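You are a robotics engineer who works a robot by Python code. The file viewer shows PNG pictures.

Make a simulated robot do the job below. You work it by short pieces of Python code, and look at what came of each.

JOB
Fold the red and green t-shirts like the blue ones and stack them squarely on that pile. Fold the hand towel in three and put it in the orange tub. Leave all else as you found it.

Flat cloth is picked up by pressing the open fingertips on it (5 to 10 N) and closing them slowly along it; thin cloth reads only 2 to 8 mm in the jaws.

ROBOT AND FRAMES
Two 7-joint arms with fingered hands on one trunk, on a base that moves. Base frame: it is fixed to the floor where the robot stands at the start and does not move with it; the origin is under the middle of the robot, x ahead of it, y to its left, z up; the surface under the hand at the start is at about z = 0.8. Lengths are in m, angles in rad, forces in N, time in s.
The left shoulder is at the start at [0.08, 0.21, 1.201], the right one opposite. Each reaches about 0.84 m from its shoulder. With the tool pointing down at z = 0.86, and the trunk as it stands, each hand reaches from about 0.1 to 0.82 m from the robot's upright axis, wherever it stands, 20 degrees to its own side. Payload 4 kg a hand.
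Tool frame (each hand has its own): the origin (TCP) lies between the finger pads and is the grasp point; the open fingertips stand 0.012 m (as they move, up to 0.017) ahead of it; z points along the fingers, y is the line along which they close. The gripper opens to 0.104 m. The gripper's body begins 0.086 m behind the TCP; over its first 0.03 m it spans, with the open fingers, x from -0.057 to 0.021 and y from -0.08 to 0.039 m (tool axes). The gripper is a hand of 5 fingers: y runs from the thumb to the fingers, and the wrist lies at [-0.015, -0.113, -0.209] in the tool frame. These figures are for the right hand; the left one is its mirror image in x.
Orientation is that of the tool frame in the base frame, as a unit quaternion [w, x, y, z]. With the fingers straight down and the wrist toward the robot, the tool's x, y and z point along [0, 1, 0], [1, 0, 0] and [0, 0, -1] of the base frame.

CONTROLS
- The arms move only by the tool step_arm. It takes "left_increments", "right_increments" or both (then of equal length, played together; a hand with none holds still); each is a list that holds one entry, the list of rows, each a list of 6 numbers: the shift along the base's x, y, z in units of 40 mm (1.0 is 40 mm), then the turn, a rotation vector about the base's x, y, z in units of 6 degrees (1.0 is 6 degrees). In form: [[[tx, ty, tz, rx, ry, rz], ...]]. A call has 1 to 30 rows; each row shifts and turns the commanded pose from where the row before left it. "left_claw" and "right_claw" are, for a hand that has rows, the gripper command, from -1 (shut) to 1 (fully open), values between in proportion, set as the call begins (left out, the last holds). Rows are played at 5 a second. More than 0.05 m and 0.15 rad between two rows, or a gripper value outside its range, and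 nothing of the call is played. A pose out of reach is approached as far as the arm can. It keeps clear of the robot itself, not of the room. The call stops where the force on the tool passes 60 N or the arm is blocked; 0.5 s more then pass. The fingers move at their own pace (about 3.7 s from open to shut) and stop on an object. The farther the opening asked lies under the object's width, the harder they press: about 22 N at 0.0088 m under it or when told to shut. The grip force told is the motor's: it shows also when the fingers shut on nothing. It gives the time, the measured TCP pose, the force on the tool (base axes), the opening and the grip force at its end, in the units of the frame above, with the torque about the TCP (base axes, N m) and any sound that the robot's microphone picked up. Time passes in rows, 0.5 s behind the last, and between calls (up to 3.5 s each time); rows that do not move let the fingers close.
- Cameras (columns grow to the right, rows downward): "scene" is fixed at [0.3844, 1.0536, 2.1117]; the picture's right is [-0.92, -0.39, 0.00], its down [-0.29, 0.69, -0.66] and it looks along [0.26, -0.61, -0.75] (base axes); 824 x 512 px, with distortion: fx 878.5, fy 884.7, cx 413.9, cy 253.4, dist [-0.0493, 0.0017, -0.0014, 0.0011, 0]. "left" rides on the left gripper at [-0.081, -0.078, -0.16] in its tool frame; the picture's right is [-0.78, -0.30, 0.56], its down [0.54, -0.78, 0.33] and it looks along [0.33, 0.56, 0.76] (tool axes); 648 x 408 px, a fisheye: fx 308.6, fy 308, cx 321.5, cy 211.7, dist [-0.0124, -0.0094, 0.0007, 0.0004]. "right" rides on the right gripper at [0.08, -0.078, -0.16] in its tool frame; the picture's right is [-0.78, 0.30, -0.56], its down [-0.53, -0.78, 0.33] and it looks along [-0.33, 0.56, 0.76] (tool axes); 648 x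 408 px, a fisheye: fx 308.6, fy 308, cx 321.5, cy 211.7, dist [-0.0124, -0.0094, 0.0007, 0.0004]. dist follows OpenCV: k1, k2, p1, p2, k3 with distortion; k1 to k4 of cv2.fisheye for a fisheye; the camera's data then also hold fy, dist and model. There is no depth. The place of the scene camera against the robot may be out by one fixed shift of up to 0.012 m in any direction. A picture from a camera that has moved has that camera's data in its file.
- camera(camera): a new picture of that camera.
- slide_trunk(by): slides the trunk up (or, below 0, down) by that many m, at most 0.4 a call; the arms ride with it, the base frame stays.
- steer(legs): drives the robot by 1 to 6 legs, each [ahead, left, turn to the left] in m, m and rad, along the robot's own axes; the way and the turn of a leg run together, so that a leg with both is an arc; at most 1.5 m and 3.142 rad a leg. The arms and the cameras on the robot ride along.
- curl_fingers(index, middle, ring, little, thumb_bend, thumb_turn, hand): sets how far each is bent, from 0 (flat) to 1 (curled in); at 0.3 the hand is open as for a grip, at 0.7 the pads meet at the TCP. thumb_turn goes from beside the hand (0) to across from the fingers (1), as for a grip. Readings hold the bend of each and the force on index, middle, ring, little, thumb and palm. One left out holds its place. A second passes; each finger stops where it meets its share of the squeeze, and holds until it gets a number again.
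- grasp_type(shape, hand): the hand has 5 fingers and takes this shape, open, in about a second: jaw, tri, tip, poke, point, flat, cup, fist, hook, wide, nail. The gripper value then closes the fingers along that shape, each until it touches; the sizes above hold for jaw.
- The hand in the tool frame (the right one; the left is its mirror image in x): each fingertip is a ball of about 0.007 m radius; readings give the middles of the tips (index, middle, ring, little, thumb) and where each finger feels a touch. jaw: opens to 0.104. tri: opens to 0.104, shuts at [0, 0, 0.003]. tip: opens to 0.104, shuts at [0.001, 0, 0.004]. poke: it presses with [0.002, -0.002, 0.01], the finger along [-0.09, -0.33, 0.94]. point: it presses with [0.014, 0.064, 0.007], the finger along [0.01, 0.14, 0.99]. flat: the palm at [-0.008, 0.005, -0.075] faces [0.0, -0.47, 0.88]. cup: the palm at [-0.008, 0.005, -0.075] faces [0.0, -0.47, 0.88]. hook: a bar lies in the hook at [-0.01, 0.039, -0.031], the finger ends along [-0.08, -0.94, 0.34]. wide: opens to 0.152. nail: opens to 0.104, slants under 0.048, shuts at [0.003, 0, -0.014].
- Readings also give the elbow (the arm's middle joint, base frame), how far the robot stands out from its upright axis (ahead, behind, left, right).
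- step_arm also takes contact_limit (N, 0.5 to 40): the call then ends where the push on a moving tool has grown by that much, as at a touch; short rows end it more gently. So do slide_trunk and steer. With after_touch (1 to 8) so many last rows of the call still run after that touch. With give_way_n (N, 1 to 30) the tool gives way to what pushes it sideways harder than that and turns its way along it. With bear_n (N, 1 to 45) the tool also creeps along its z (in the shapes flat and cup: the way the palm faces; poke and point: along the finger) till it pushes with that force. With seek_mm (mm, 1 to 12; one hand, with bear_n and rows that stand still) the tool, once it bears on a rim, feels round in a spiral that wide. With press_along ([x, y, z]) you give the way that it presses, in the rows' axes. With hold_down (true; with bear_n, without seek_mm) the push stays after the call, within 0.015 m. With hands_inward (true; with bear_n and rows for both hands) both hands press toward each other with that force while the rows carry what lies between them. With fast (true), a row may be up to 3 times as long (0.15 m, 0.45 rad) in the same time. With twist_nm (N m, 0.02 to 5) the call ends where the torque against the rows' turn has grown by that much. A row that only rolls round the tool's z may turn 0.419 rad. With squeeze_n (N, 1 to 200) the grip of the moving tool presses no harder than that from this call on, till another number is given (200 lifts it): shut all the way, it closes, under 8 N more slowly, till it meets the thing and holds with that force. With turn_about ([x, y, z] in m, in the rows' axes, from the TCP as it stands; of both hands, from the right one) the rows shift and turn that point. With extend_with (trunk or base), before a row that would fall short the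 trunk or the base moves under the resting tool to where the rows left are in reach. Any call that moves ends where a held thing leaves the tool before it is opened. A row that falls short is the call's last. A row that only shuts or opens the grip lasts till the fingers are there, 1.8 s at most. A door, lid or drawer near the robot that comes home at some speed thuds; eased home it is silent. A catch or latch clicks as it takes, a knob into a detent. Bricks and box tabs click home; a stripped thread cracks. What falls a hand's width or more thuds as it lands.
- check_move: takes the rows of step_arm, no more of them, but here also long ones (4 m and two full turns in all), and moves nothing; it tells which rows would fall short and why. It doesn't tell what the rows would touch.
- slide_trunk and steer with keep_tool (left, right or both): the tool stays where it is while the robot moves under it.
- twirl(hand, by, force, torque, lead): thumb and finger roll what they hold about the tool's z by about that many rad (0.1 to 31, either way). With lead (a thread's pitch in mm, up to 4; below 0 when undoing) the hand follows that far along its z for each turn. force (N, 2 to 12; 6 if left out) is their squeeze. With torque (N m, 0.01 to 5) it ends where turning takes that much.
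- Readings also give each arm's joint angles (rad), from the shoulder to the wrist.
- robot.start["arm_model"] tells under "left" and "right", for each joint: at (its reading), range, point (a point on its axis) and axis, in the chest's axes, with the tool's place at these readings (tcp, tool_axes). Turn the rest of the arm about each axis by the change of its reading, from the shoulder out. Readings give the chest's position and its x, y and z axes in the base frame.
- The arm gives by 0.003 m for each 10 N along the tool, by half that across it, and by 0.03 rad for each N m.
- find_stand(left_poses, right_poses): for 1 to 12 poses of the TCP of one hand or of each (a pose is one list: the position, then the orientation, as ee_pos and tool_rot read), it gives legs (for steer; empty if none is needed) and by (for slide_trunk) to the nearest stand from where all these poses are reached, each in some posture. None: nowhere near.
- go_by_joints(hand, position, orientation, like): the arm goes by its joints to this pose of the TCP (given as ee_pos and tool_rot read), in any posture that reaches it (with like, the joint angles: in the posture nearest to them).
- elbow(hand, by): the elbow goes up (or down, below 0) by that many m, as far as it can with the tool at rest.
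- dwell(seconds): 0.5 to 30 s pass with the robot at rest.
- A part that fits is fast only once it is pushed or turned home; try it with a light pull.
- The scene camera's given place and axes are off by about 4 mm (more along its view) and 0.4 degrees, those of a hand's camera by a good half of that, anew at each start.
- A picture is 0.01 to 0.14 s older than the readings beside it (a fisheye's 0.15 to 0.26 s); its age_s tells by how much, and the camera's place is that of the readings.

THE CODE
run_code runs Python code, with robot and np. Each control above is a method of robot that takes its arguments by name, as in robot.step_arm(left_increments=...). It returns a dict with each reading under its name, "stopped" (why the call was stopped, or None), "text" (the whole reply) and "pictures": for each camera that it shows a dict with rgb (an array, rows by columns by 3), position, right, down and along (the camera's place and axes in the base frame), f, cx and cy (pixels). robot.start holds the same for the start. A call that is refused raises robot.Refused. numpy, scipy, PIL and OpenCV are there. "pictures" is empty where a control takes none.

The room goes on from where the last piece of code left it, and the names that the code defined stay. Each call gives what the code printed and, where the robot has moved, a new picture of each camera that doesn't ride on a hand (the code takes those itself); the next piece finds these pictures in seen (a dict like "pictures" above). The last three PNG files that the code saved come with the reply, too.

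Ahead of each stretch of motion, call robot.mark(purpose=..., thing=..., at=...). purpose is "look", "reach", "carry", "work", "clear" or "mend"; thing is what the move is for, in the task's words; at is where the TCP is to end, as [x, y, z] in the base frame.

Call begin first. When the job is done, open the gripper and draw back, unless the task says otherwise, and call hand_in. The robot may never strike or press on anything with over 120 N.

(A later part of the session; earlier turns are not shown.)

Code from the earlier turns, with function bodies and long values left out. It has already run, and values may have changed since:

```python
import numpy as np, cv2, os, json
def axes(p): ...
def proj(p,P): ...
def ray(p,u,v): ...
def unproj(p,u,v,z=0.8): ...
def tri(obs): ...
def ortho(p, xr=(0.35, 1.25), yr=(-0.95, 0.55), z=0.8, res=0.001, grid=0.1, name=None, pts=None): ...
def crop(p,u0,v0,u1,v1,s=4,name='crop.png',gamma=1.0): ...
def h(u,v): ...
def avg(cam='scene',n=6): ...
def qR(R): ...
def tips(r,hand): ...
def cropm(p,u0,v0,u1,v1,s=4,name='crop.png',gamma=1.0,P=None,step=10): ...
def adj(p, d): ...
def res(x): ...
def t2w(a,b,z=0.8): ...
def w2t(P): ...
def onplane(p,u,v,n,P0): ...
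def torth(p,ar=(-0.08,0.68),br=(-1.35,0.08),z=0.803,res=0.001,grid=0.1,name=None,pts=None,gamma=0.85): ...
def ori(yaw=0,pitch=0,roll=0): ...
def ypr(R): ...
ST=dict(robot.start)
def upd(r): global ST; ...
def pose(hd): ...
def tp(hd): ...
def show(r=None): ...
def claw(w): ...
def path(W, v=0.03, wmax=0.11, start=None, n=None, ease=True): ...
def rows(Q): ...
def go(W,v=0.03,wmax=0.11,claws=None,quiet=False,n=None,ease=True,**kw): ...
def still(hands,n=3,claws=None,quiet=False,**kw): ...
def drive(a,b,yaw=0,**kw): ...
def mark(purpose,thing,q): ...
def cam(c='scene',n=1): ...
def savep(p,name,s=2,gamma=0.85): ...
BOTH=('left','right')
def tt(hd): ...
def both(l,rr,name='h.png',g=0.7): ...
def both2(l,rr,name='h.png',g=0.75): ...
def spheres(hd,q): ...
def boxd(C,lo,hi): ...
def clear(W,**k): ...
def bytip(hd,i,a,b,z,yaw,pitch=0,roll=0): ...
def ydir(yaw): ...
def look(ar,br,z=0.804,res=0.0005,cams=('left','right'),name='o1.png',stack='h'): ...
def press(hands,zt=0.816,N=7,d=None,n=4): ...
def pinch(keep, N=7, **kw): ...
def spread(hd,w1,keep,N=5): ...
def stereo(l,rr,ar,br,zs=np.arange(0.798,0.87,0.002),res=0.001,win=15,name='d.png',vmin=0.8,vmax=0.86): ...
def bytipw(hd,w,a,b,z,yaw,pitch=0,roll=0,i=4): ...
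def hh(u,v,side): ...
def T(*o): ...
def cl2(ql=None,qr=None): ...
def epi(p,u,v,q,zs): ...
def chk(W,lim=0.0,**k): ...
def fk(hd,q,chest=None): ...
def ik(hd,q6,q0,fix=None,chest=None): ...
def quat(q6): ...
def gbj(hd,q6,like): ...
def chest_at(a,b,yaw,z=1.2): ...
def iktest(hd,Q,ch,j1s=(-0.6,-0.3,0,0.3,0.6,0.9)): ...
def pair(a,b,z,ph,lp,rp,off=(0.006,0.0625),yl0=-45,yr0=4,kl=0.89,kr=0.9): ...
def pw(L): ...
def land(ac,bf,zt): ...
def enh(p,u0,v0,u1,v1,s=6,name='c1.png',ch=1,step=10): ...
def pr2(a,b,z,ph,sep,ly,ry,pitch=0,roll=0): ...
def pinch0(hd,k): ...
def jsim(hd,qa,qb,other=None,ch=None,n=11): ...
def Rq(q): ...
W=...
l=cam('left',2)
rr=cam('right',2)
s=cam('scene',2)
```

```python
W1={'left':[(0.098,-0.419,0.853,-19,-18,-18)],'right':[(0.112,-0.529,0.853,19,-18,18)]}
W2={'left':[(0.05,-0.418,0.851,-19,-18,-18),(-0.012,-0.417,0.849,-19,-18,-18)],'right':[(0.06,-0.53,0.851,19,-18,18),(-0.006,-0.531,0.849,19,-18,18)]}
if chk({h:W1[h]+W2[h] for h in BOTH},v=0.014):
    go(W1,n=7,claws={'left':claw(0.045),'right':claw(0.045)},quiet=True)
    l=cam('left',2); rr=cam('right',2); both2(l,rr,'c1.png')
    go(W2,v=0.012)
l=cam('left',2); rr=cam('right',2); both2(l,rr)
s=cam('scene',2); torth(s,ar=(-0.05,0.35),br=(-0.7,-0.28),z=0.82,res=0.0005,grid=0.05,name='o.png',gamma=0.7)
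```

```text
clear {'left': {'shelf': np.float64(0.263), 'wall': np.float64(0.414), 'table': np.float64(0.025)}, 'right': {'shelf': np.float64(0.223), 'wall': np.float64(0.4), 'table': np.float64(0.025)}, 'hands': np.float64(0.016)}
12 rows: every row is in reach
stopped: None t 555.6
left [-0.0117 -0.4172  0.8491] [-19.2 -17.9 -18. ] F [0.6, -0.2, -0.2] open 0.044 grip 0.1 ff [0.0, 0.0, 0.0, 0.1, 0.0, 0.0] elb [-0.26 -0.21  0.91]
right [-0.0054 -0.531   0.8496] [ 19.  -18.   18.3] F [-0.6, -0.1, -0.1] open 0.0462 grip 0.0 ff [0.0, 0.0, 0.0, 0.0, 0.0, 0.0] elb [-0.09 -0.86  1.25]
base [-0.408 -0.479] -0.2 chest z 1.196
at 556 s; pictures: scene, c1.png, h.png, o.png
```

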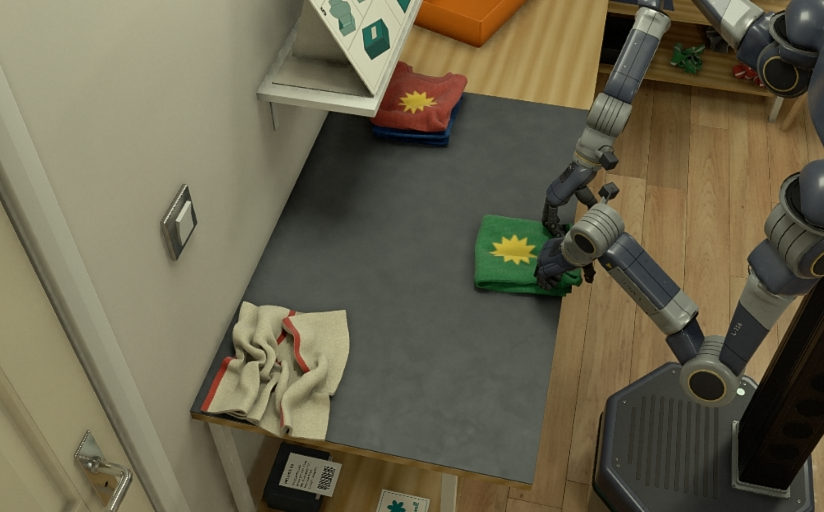

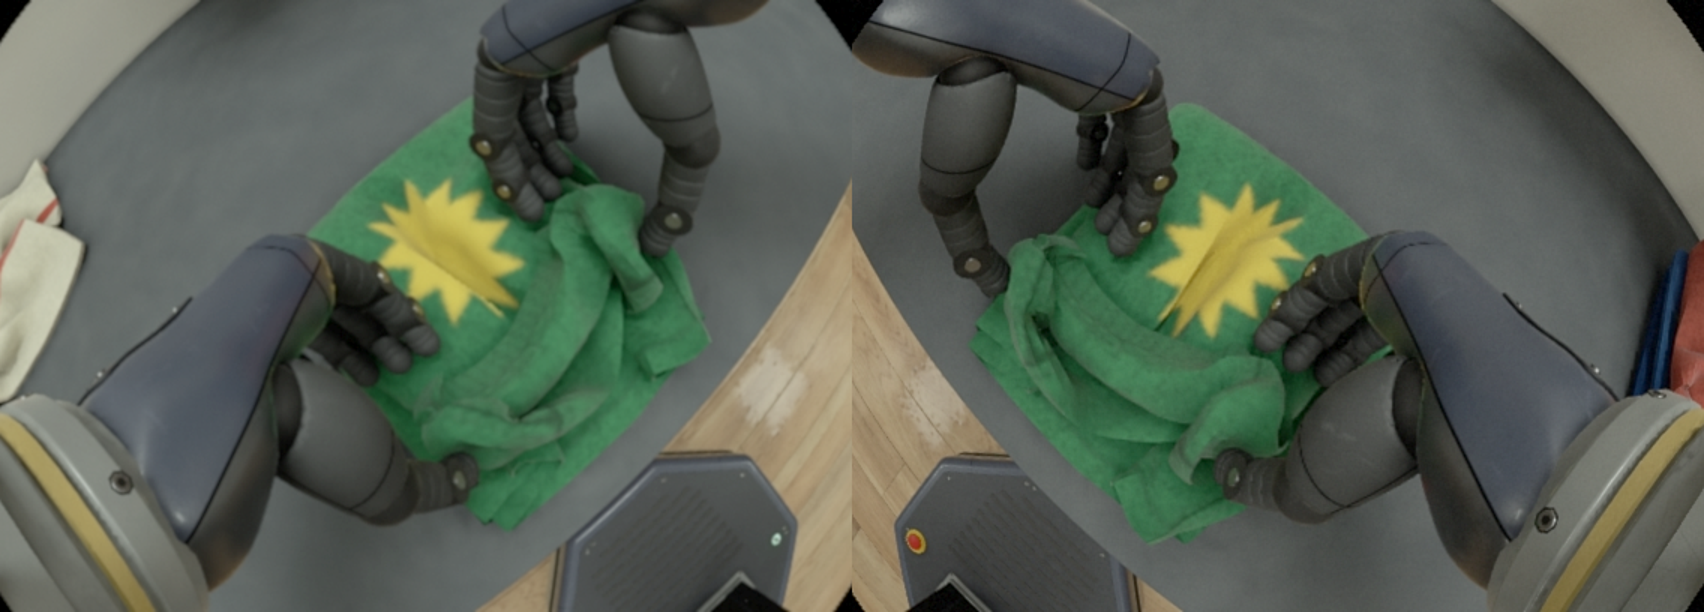

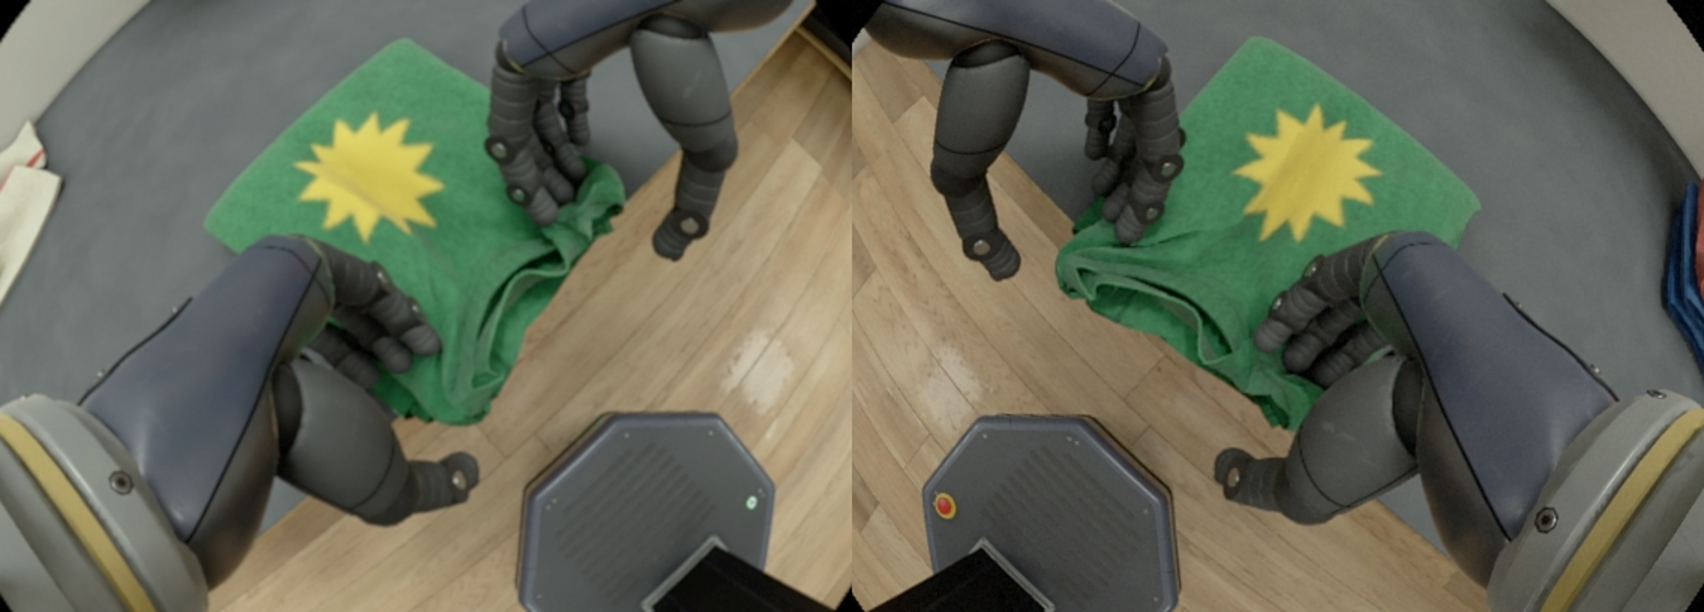

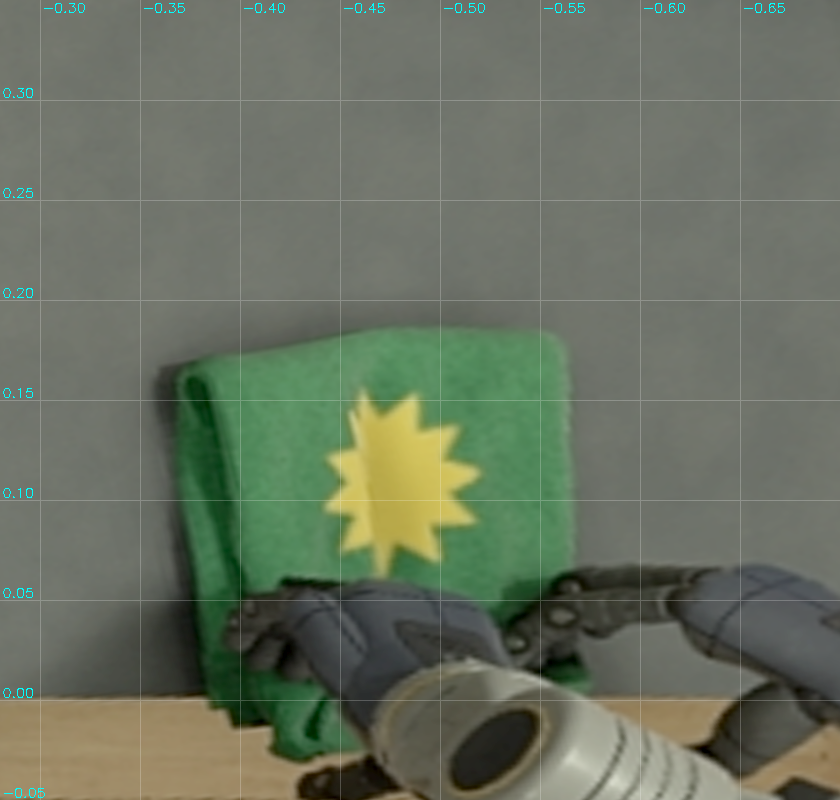

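```python
W={'left':[(-0.01,-0.415,0.89,-20,-16,-17),(0.07,-0.405,0.915,-32,-8,-12),(0.145,-0.405,0.895,-44,-4,-8)],
   'right':[(-0.004,-0.533,0.89,18,-16,17),(0.075,-0.535,0.915,11,-8,14),(0.158,-0.53,0.895,5,-4,12)]}
if chk(W,v=0.028):
    mark('reach','green t-shirt',(0.16,-0.53,0.82))
    go(W,v=0.028,claws={'left':claw(0.04),'right':claw(0.04)})
print(ST['right_joint angles'],ST['left_joint angles'])
l=cam('left',3); rr=cam('right',3); both2(l,rr)
s=cam('scene',2); enh(s,455,190,600,310,8,'c1.png')
look((-0.08,0.25),(-0.62,-0.32),z=0.828,res=0.0004)
```

```text
clear {'left': {'shelf': np.float64(0.207), 'wall': np.float64(0.379), 'table': np.float64(0.025)}, 'right': {'shelf': np.float64(0.194), 'wall': np.float64(0.367), 'table': np.float64(0.025)}, 'hands': np.float64(0.02)}
9 rows: every row is in reach
stopped: None t 557.9
left [ 0.1453 -0.4056  0.8953] [-43.6  -4.4  -8. ] F [-0.9, -0.7, -0.9] open 0.04 grip 0.1 ff [0.1, 0.0, 0.0, 0.0, 0.0, 0.1] elb [-0.14 -0.18  0.98]
right [ 0.1576 -0.53    0.8936] [ 5.2 -3.9 11.6] F [-1.6, -0.7, 1.6] open 0.0403 grip 0.0 ff [0.1, 0.0, 0.1, 0.1, 0.0, 0.0] elb [-0.07 -0.83  1.25]
base [-0.408 -0.479] -0.2 chest z 1.1967
[0.44, 1.705, -2.065, 1.515, 1.173, -0.658, 1.365] [0.358, 0.81, -0.742, 1.37, 0.838, -1.449, -0.229]
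at 558 s; pictures: scene, h.png, c1.png, o1.png
```

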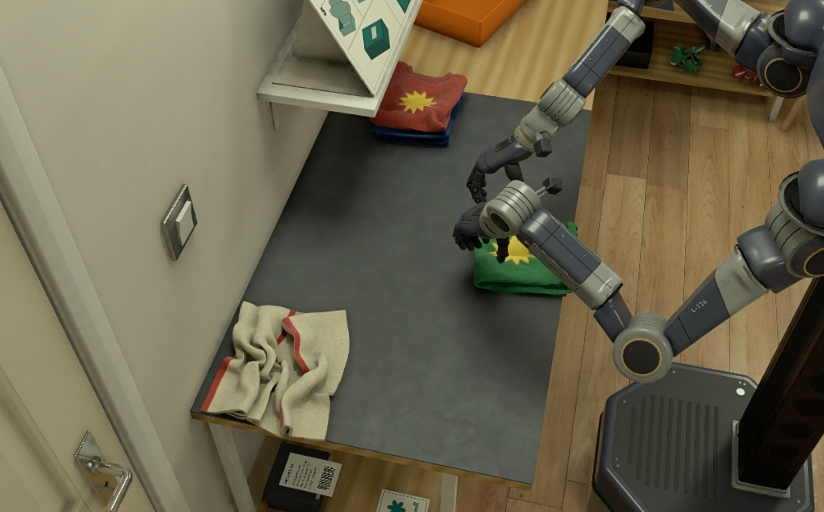

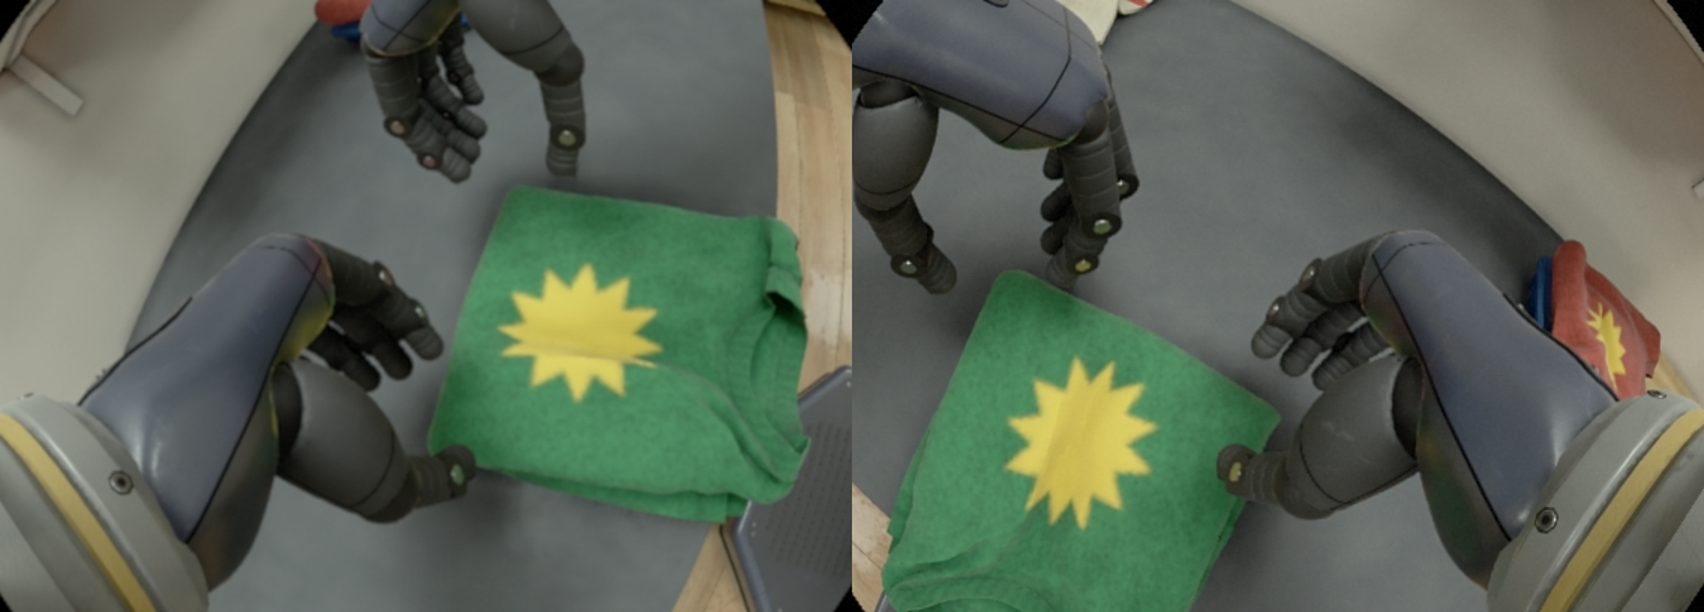

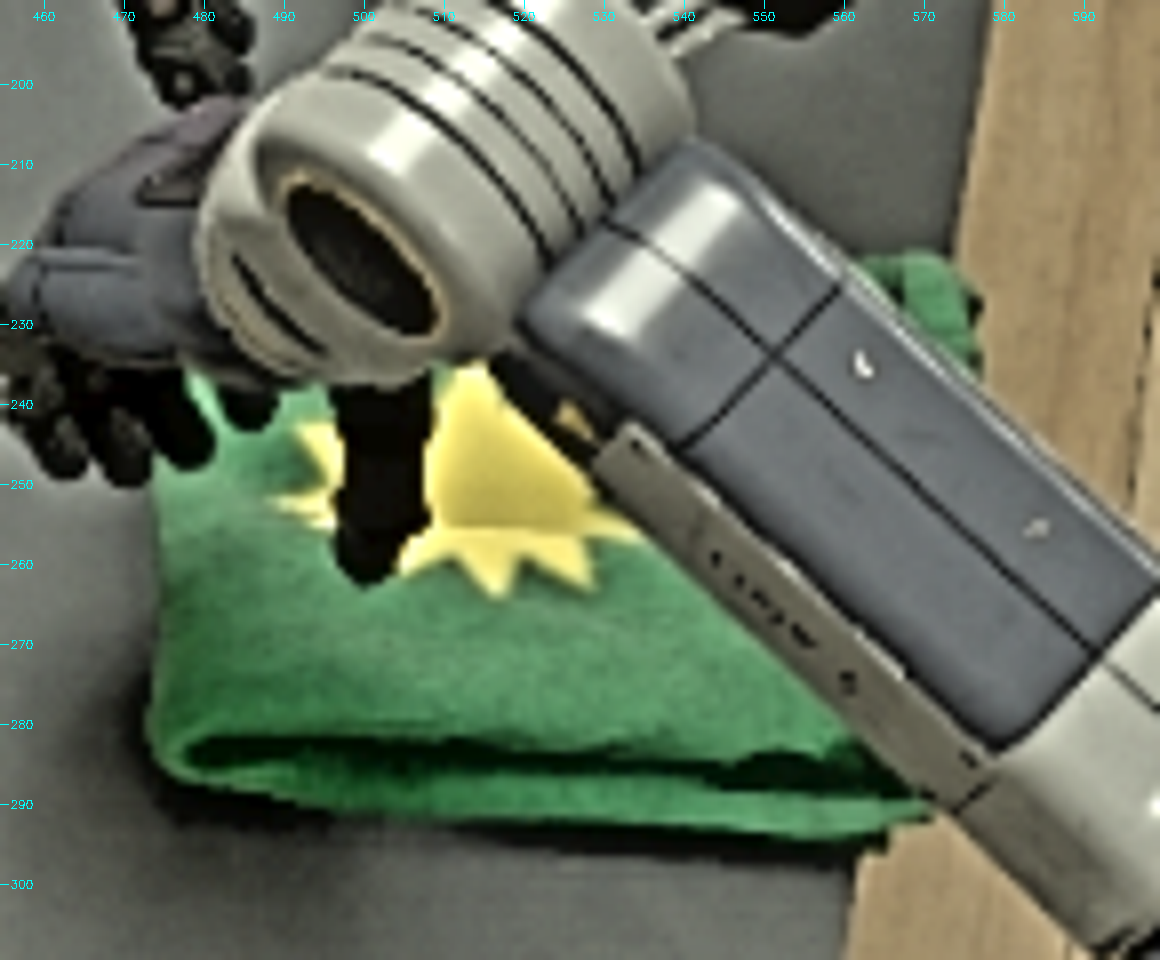

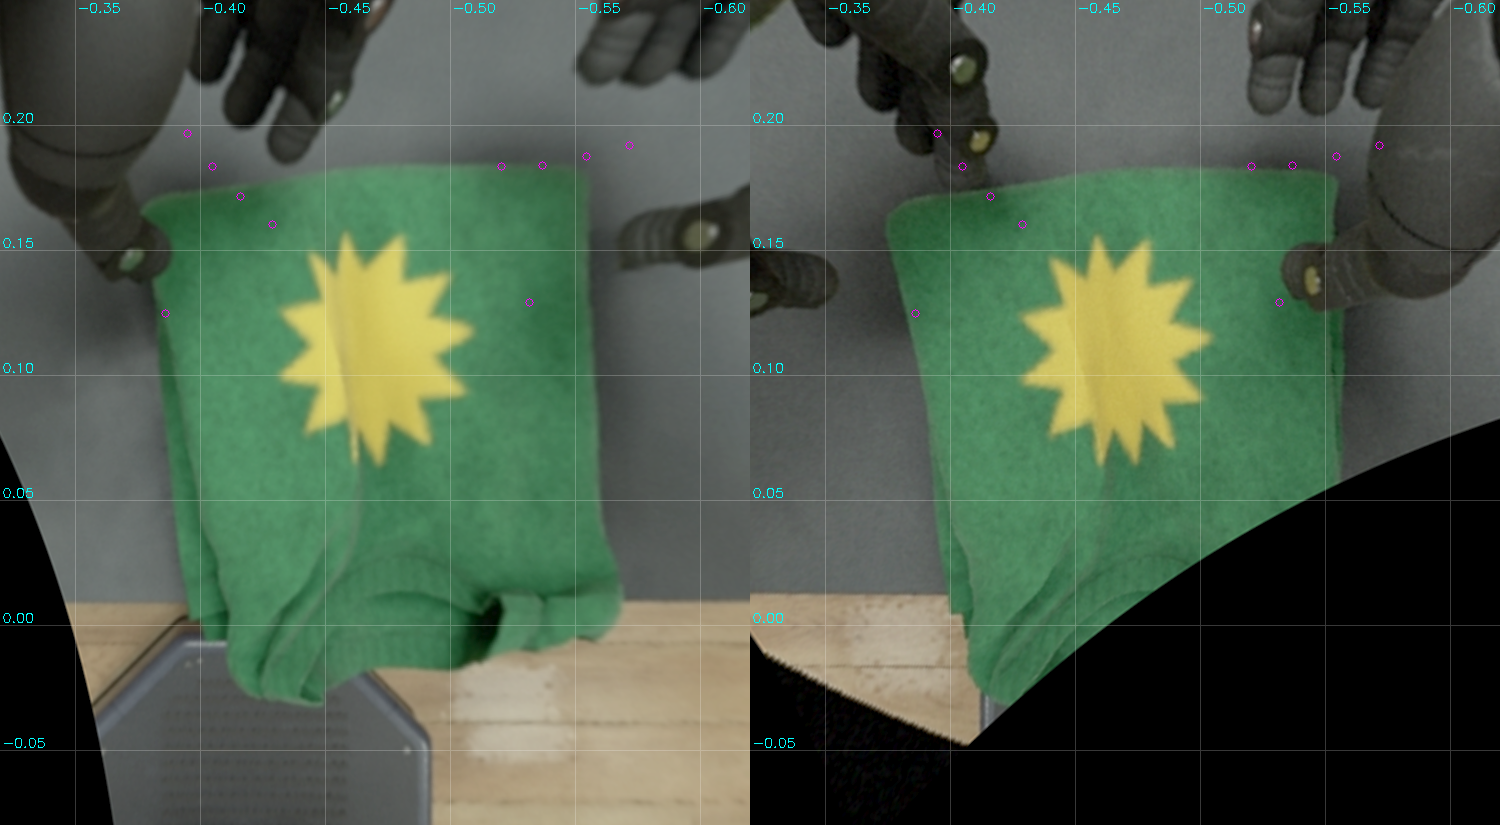

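```python
QL=(0.156,-0.414,0.835,-40,-6,-8); QR=(0.161,-0.528,0.835,9,-6,12)
print(cl2(QL,QR))
W={'left':[(0.154,-0.412,0.868,-41,-5,-8),QL],'right':[(0.161,-0.528,0.868,8,-5,12),QR]}
if chk(W,v=0.015):
    go(W,v=0.015,quiet=True)
    r=press(BOTH,0.8195,N=6,n=4); show(r)
    l=cam('left',2); rr=cam('right',2); both2(l,rr)
    print(tt('left').round(3),tt('right').round(3))
```

```text
[0.229 0.366 0.223 0.361 0.018 4.    4.   ]
clear {'left': {'shelf': np.float64(0.206), 'wall': np.float64(0.366), 'table': np.float64(0.016)}, 'right': {'shelf': np.float64(0.195), 'wall': np.float64(0.361), 'table': np.float64(0.015)}, 'hands': np.float64(0.018)}
5 rows: every row is in reach
stopped: None t 561.8
left [ 0.1559 -0.4147  0.8197] [-40.4  -5.2  -8.1] F [-0.1, 0.0, 6.6] open 0.0381 grip 0.1 ff [0.0, 0.0, 0.0, 0.0, 0.0, 0.0] elb [-0.15 -0.2   0.96]
right [ 0.1604 -0.527   0.8178] [ 9.  -5.9 12.3] F [1.9, -0.2, 6.0] open 0.04 grip 0.0 ff [0.1, 0.0, 0.1, 0.0, 0.0, 0.0] elb [-0.06 -0.82  1.19]
base [-0.408 -0.479] -0.2 chest z 1.197
[[ 0.172 -0.436  0.814]
 [ 0.183 -0.424  0.812]
 [ 0.194 -0.412  0.814]
 [ 0.207 -0.401  0.823]
 [ 0.134 -0.397  0.819]] [[ 0.186 -0.516  0.813]
 [ 0.187 -0.532  0.809]
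 [ 0.192 -0.549  0.809]
 [ 0.197 -0.566  0.817]
 [ 0.132 -0.53   0.818]]
at 562 s; pictures: scene, h.png
```

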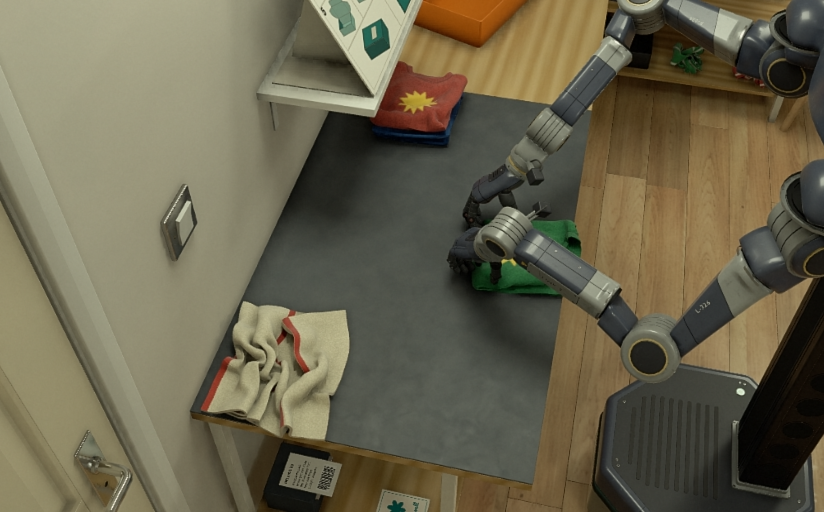

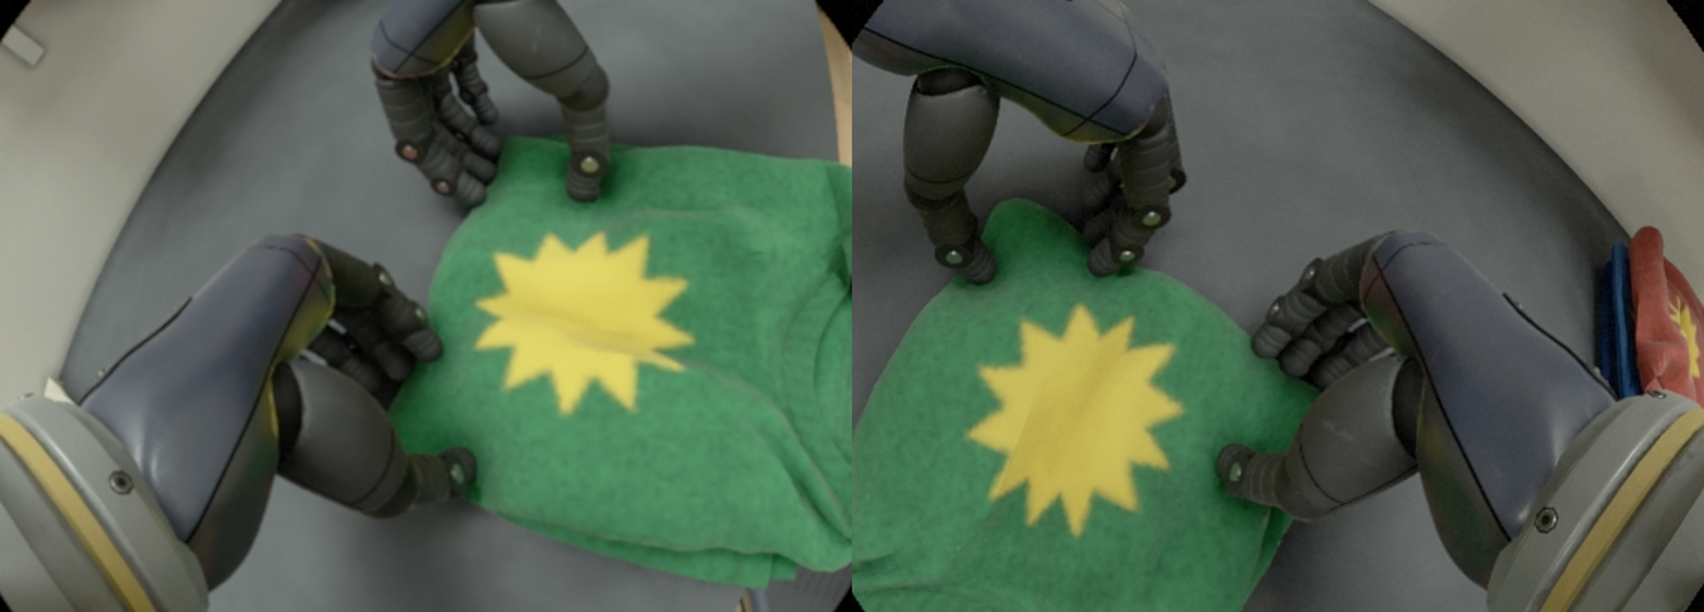

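```python
mark('carry','green t-shirt',(0.458,-0.79,0.895))
pinch({'left':-1,'right':-1},N=6)
print(tp('left').round(4),tp('right').round(4))
cl,cr=tp('left'),tp('right'); c=(cl[:2]+cr[:2])/2; d=(cl[:2]-cr[:2])/2
c5,s5=np.cos(np.radians(5)),np.sin(np.radians(5)); OFF=(c5*d[0]+s5*d[1],-s5*d[0]+c5*d[1]); print(c,OFF)
def pair(a,b,z,ph,lp,rp,off=None,yl0=-44.5,yr0=4.5,kl=0.89,kr=0.9):
    off=off or OFF
    c,s_=np.cos(np.radians(ph)),np.sin(np.radians(ph)); d=np.array([c*off[0]-s_*off[1],s_*off[0]+c*off[1]])
    return (a+d[0],b+d[1],z,yl0+kl*ph,*lp),(a-d[0],b-d[1],z,yr0+kr*ph,*rp)
W=pw([pair(c[0]+0.002,c[1],0.85,5,(-4,-8),(-4,12)),pair(c[0]-0.002,c[1],0.89,5,(0,-8),(2,12))])
if chk(W,v=0.015):
    go(W,v=0.015)
l=cam('left',2); rr=cam('right',2); both2(l,rr)
s=cam('scene',2); enh(s,440,180,600,310,7,'c1.png')
```

```text
stopped: None t 564.5
left [ 0.1413 -0.4034  0.8188] [-40.4  -5.4  -8.1] F [1.6, -1.2, 4.7] open 0.0 grip 21.9 ff [0.0, 0.0, 0.0, 0.0, 0.0, 0.0] elb [-0.17 -0.19  0.95]
right [ 0.1405 -0.5271  0.8185] [ 9.1 -5.8 12.5] F [-0.1, 2.6, 7.3] open 0.0 grip 22.0 ff [0.0, 0.0, 0.1, 0.0, 0.0, 0.1] elb [-0.06 -0.83  1.19]
base [-0.408 -0.479] -0.2 chest z 1.1971
[  0.1413  -0.4034   0.8188 -40.4282  -5.439   -8.1315] [ 0.1405 -0.5271  0.8185  9.1425 -5.8369 12.5134]
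[ 0.1409189  -0.46524958] (np.float64(0.005796856337942446), np.float64(0.0616241750987164))
clear {'left': {'shelf': np.float64(0.221), 'wall': np.float64(0.379), 'table': np.float64(0.0)}, 'right': {'shelf': np.float64(0.219), 'wall': np.float64(0.381), 'table': np.float64(-0.002)}, 'hands': np.float64(0.03)}
6 rows: every row is in reach
stopped: None t 566.8
left [ 0.1386 -0.402   0.8871] [-40.   -0.4  -7.8] F [0.3, -3.1, -0.2] open 0.0 grip 22.3 ff [0.0, 0.0, 0.0, 0.1, 0.0, 0.0] elb [-0.16 -0.18  0.96]
right [ 0.1386 -0.5289  0.8874] [ 8.8  2.2 11.6] F [-1.2, 3.2, -1.3] open 0.0 grip 21.8 ff [0.0, 0.1, 0.0, 0.0, 0.1, 0.0] elb [-0.08 -0.85  1.22]
base [-0.408 -0.479] -0.2 chest z 1.1963
at 569 s; pictures: scene, h.png, c1.png
```

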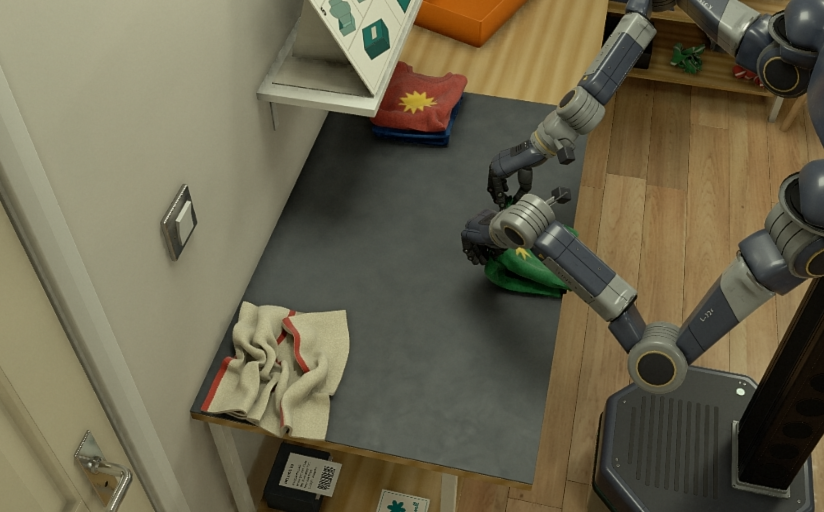

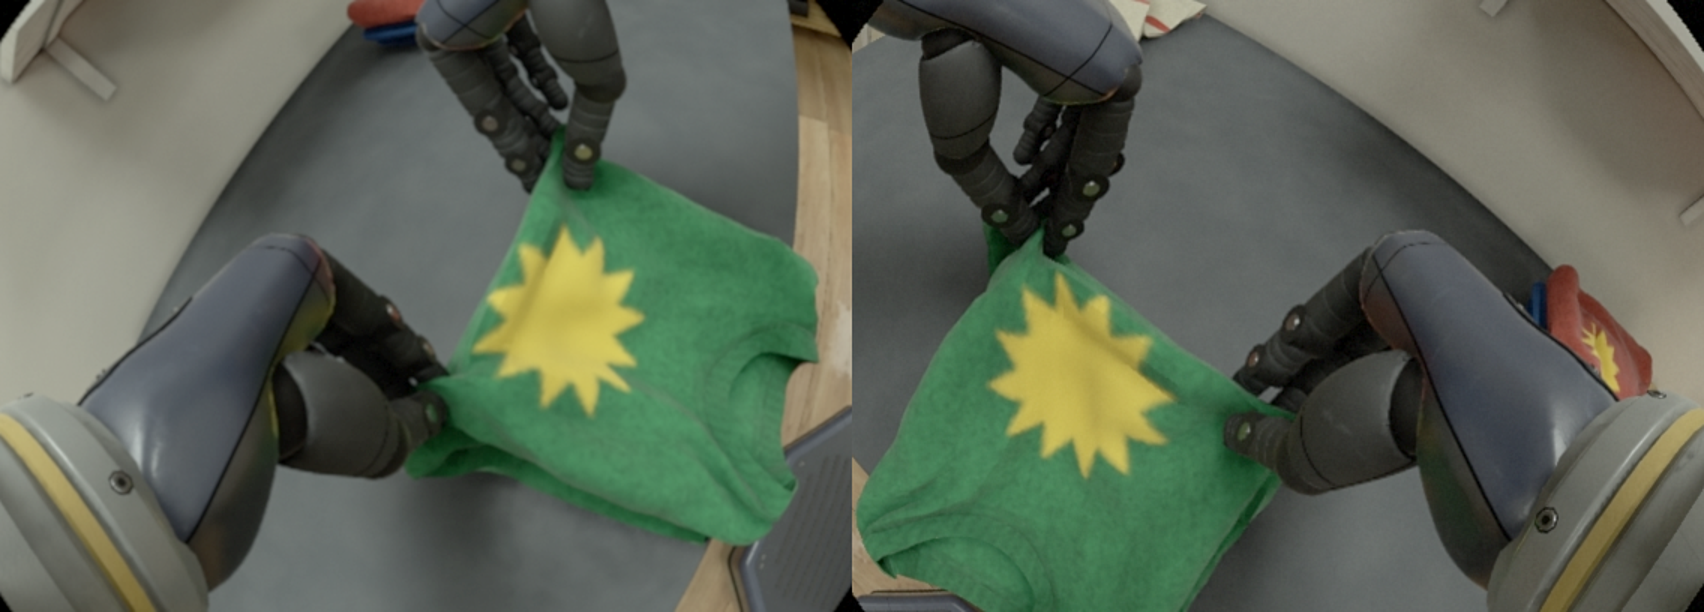

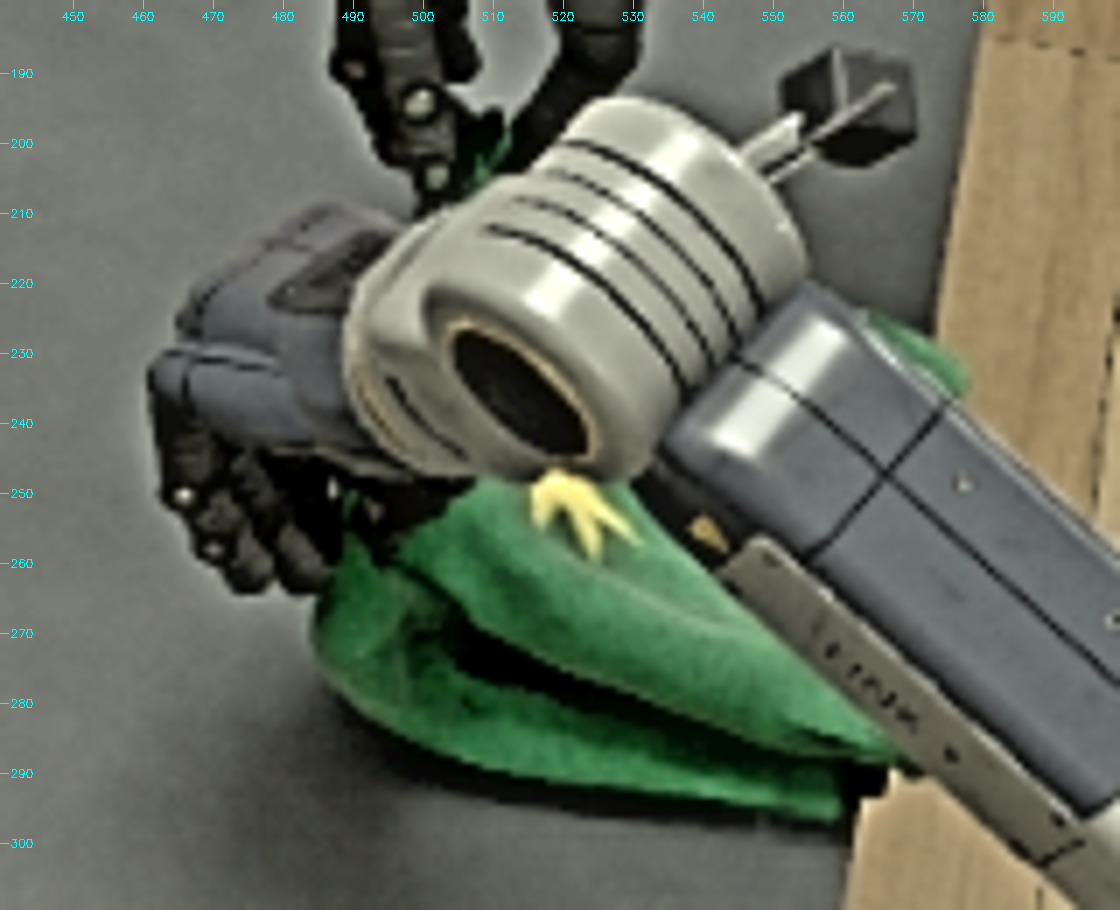

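```python
l=cam('left',4); rr=cam('right',4); s=cam('scene',4)
enh(l,280,220,480,380,6,'c1.png')
enh(rr,90,110,250,250,7,'c2.png')
enh(s,465,225,585,305,10,'c3.png')
print(tt('left').round(3),tt('right').round(3)); print(ST['left_bend'],ST['right_bend'],ST['left_opening'],ST['right_opening'])
```

```text
[[ 0.145 -0.412  0.882]
 [ 0.151 -0.398  0.881]
 [ 0.157 -0.381  0.883]
 [ 0.167 -0.369  0.893]
 [ 0.14  -0.399  0.885]] [[ 0.143 -0.52   0.884]
 [ 0.143 -0.541  0.878]
 [ 0.143 -0.555  0.881]
 [ 0.146 -0.573  0.891]
 [ 0.123 -0.528  0.883]]
[0.65, 0.7, 0.72, 0.72, 0.74, 1.0] [0.69, 0.7, 0.71, 0.72, 0.66, 1.0] 0.0 0.0
at 569 s; pictures: c1.png, c2.png, c3.png
```

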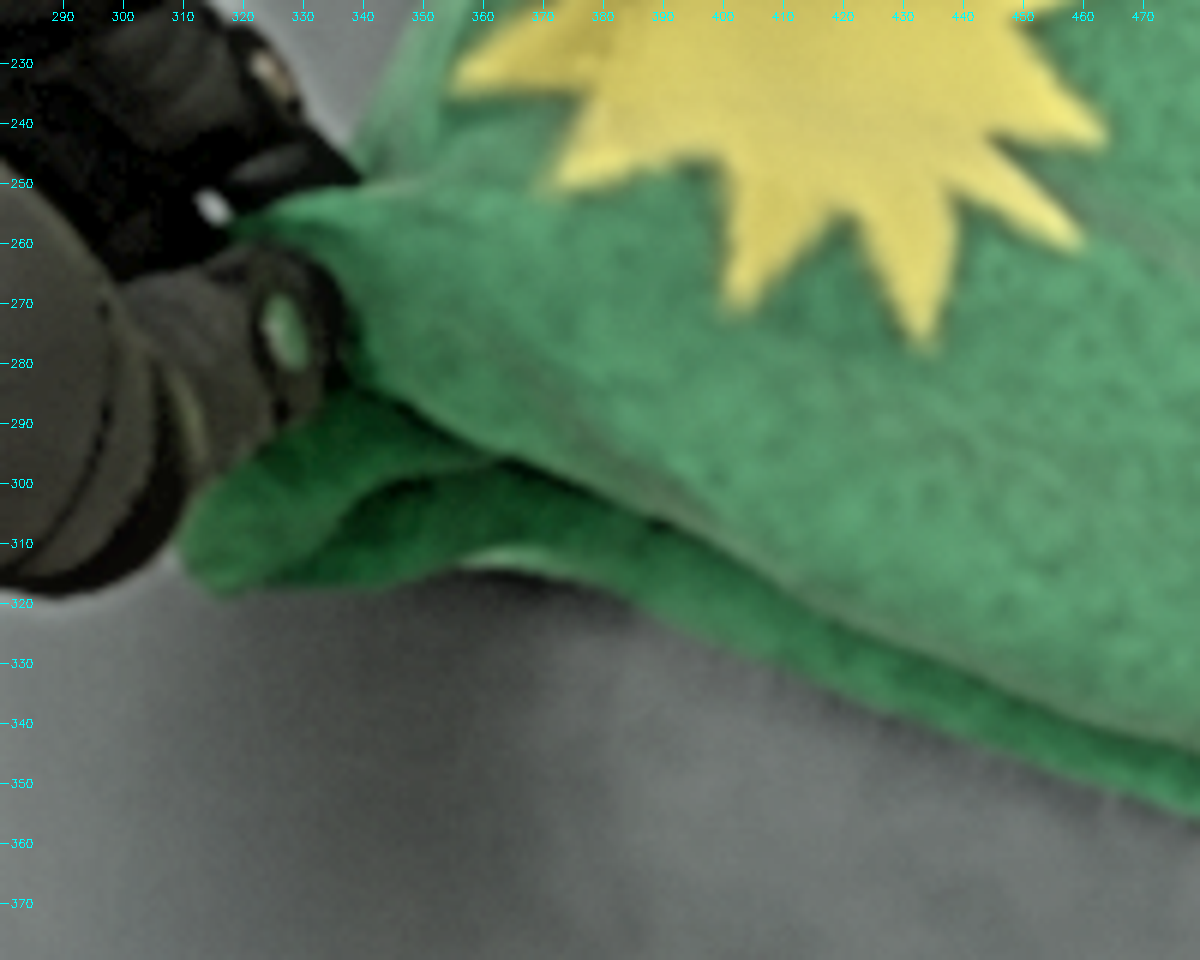

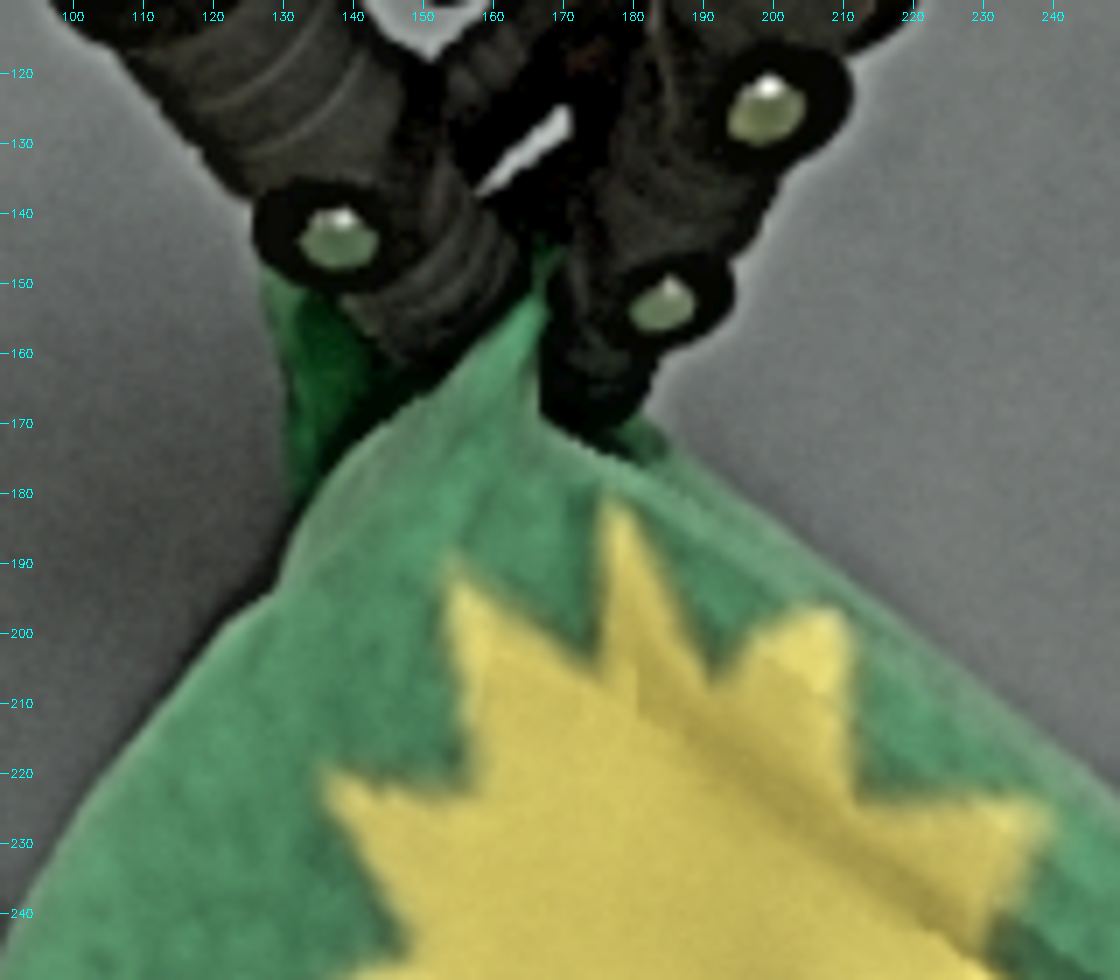

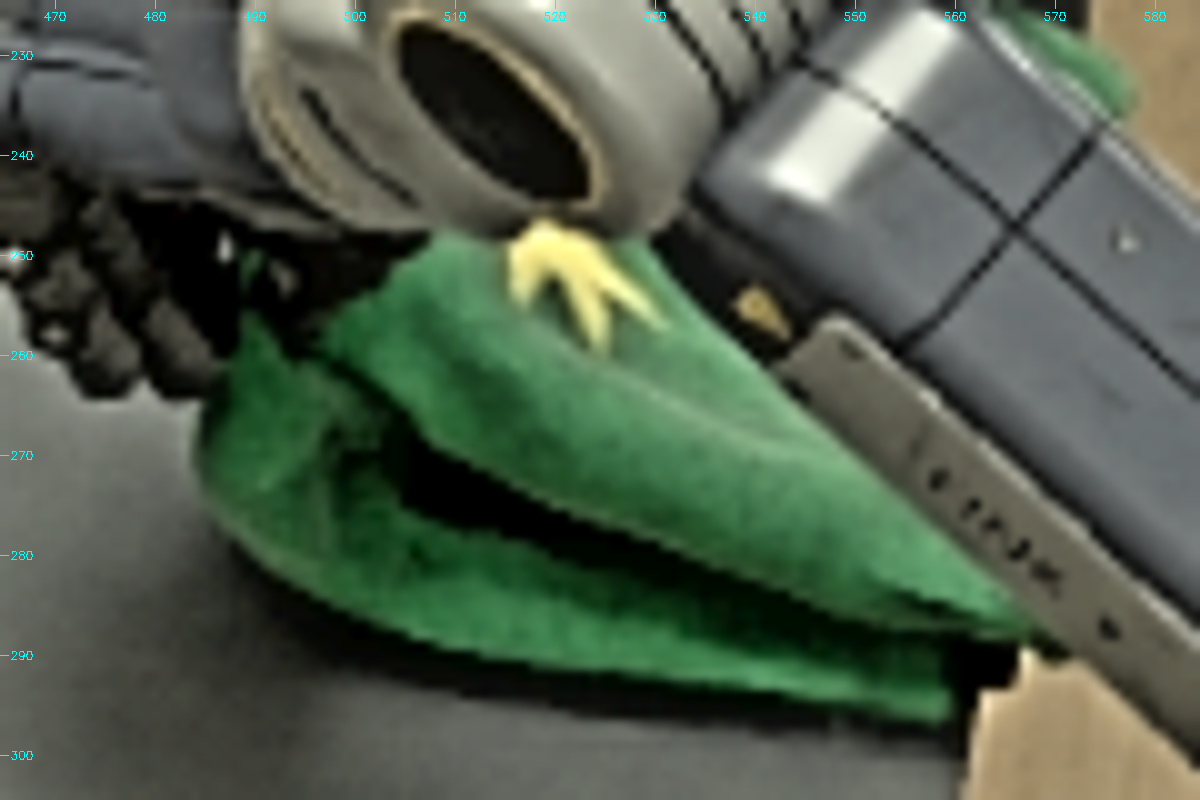

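```python
mark('mend','green t-shirt',(0.166,-0.417,0.82))
QL=bytipw('left',0.056,0.140,-0.396,0.846,-37,-7,-8); print(np.round(QL,4))
W={'left':[(0.141,-0.403,0.86,-40,-3,-8),(0.143,-0.404,0.842,-40,-5,-8)],'right':[(0.141,-0.527,0.855,9,-2,12),(0.143,-0.527,0.828,9,-5,12)]}
if chk(W,v=0.015):
    go(W,v=0.015,quiet=True)
    go({'left':[QL]},n=9,claws={'left':claw(0.056)})
l=cam('left',3); rr=cam('right',3); both2(l,rr)
look((-0.05,0.25),(-0.62,-0.32),z=0.826,res=0.0004)
print(tt('left').round(3))
```

```text
[  0.1683  -0.4168   0.8447 -37.      -7.      -8.    ]
clear {'left': {'shelf': np.float64(0.223), 'wall': np.float64(0.379), 'table': np.float64(0.023)}, 'right': {'shelf': np.float64(0.22), 'wall': np.float64(0.38), 'table': np.float64(0.008)}, 'hands': np.float64(0.028)}
5 rows: every row is in reach
stopped: None t 572.9
left [ 0.1681 -0.4165  0.8436] [-37.1  -6.9  -7.8] F [-0.6, -0.8, -0.9] open 0.0555 grip 0.1 ff [0.0, 0.1, 0.0, 0.0, 0.0, 0.0] elb [-0.14 -0.2   0.98]
right [ 0.1427 -0.5283  0.8276] [ 9.  -5.3 12.3] F [0.5, -1.0, 1.8] open 0.0 grip 22.3 ff [0.1, 0.0, 0.1, 0.0, 0.0, 0.0] elb [-0.06 -0.83  1.2 ]
base [-0.408 -0.479] -0.2 chest z 1.1994
[[ 0.192 -0.442  0.837]
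 [ 0.201 -0.428  0.834]
 [ 0.211 -0.416  0.836]
 [ 0.225 -0.405  0.845]
 [ 0.139 -0.394  0.846]]
at 573 s; pictures: scene, h.png, o1.png
```

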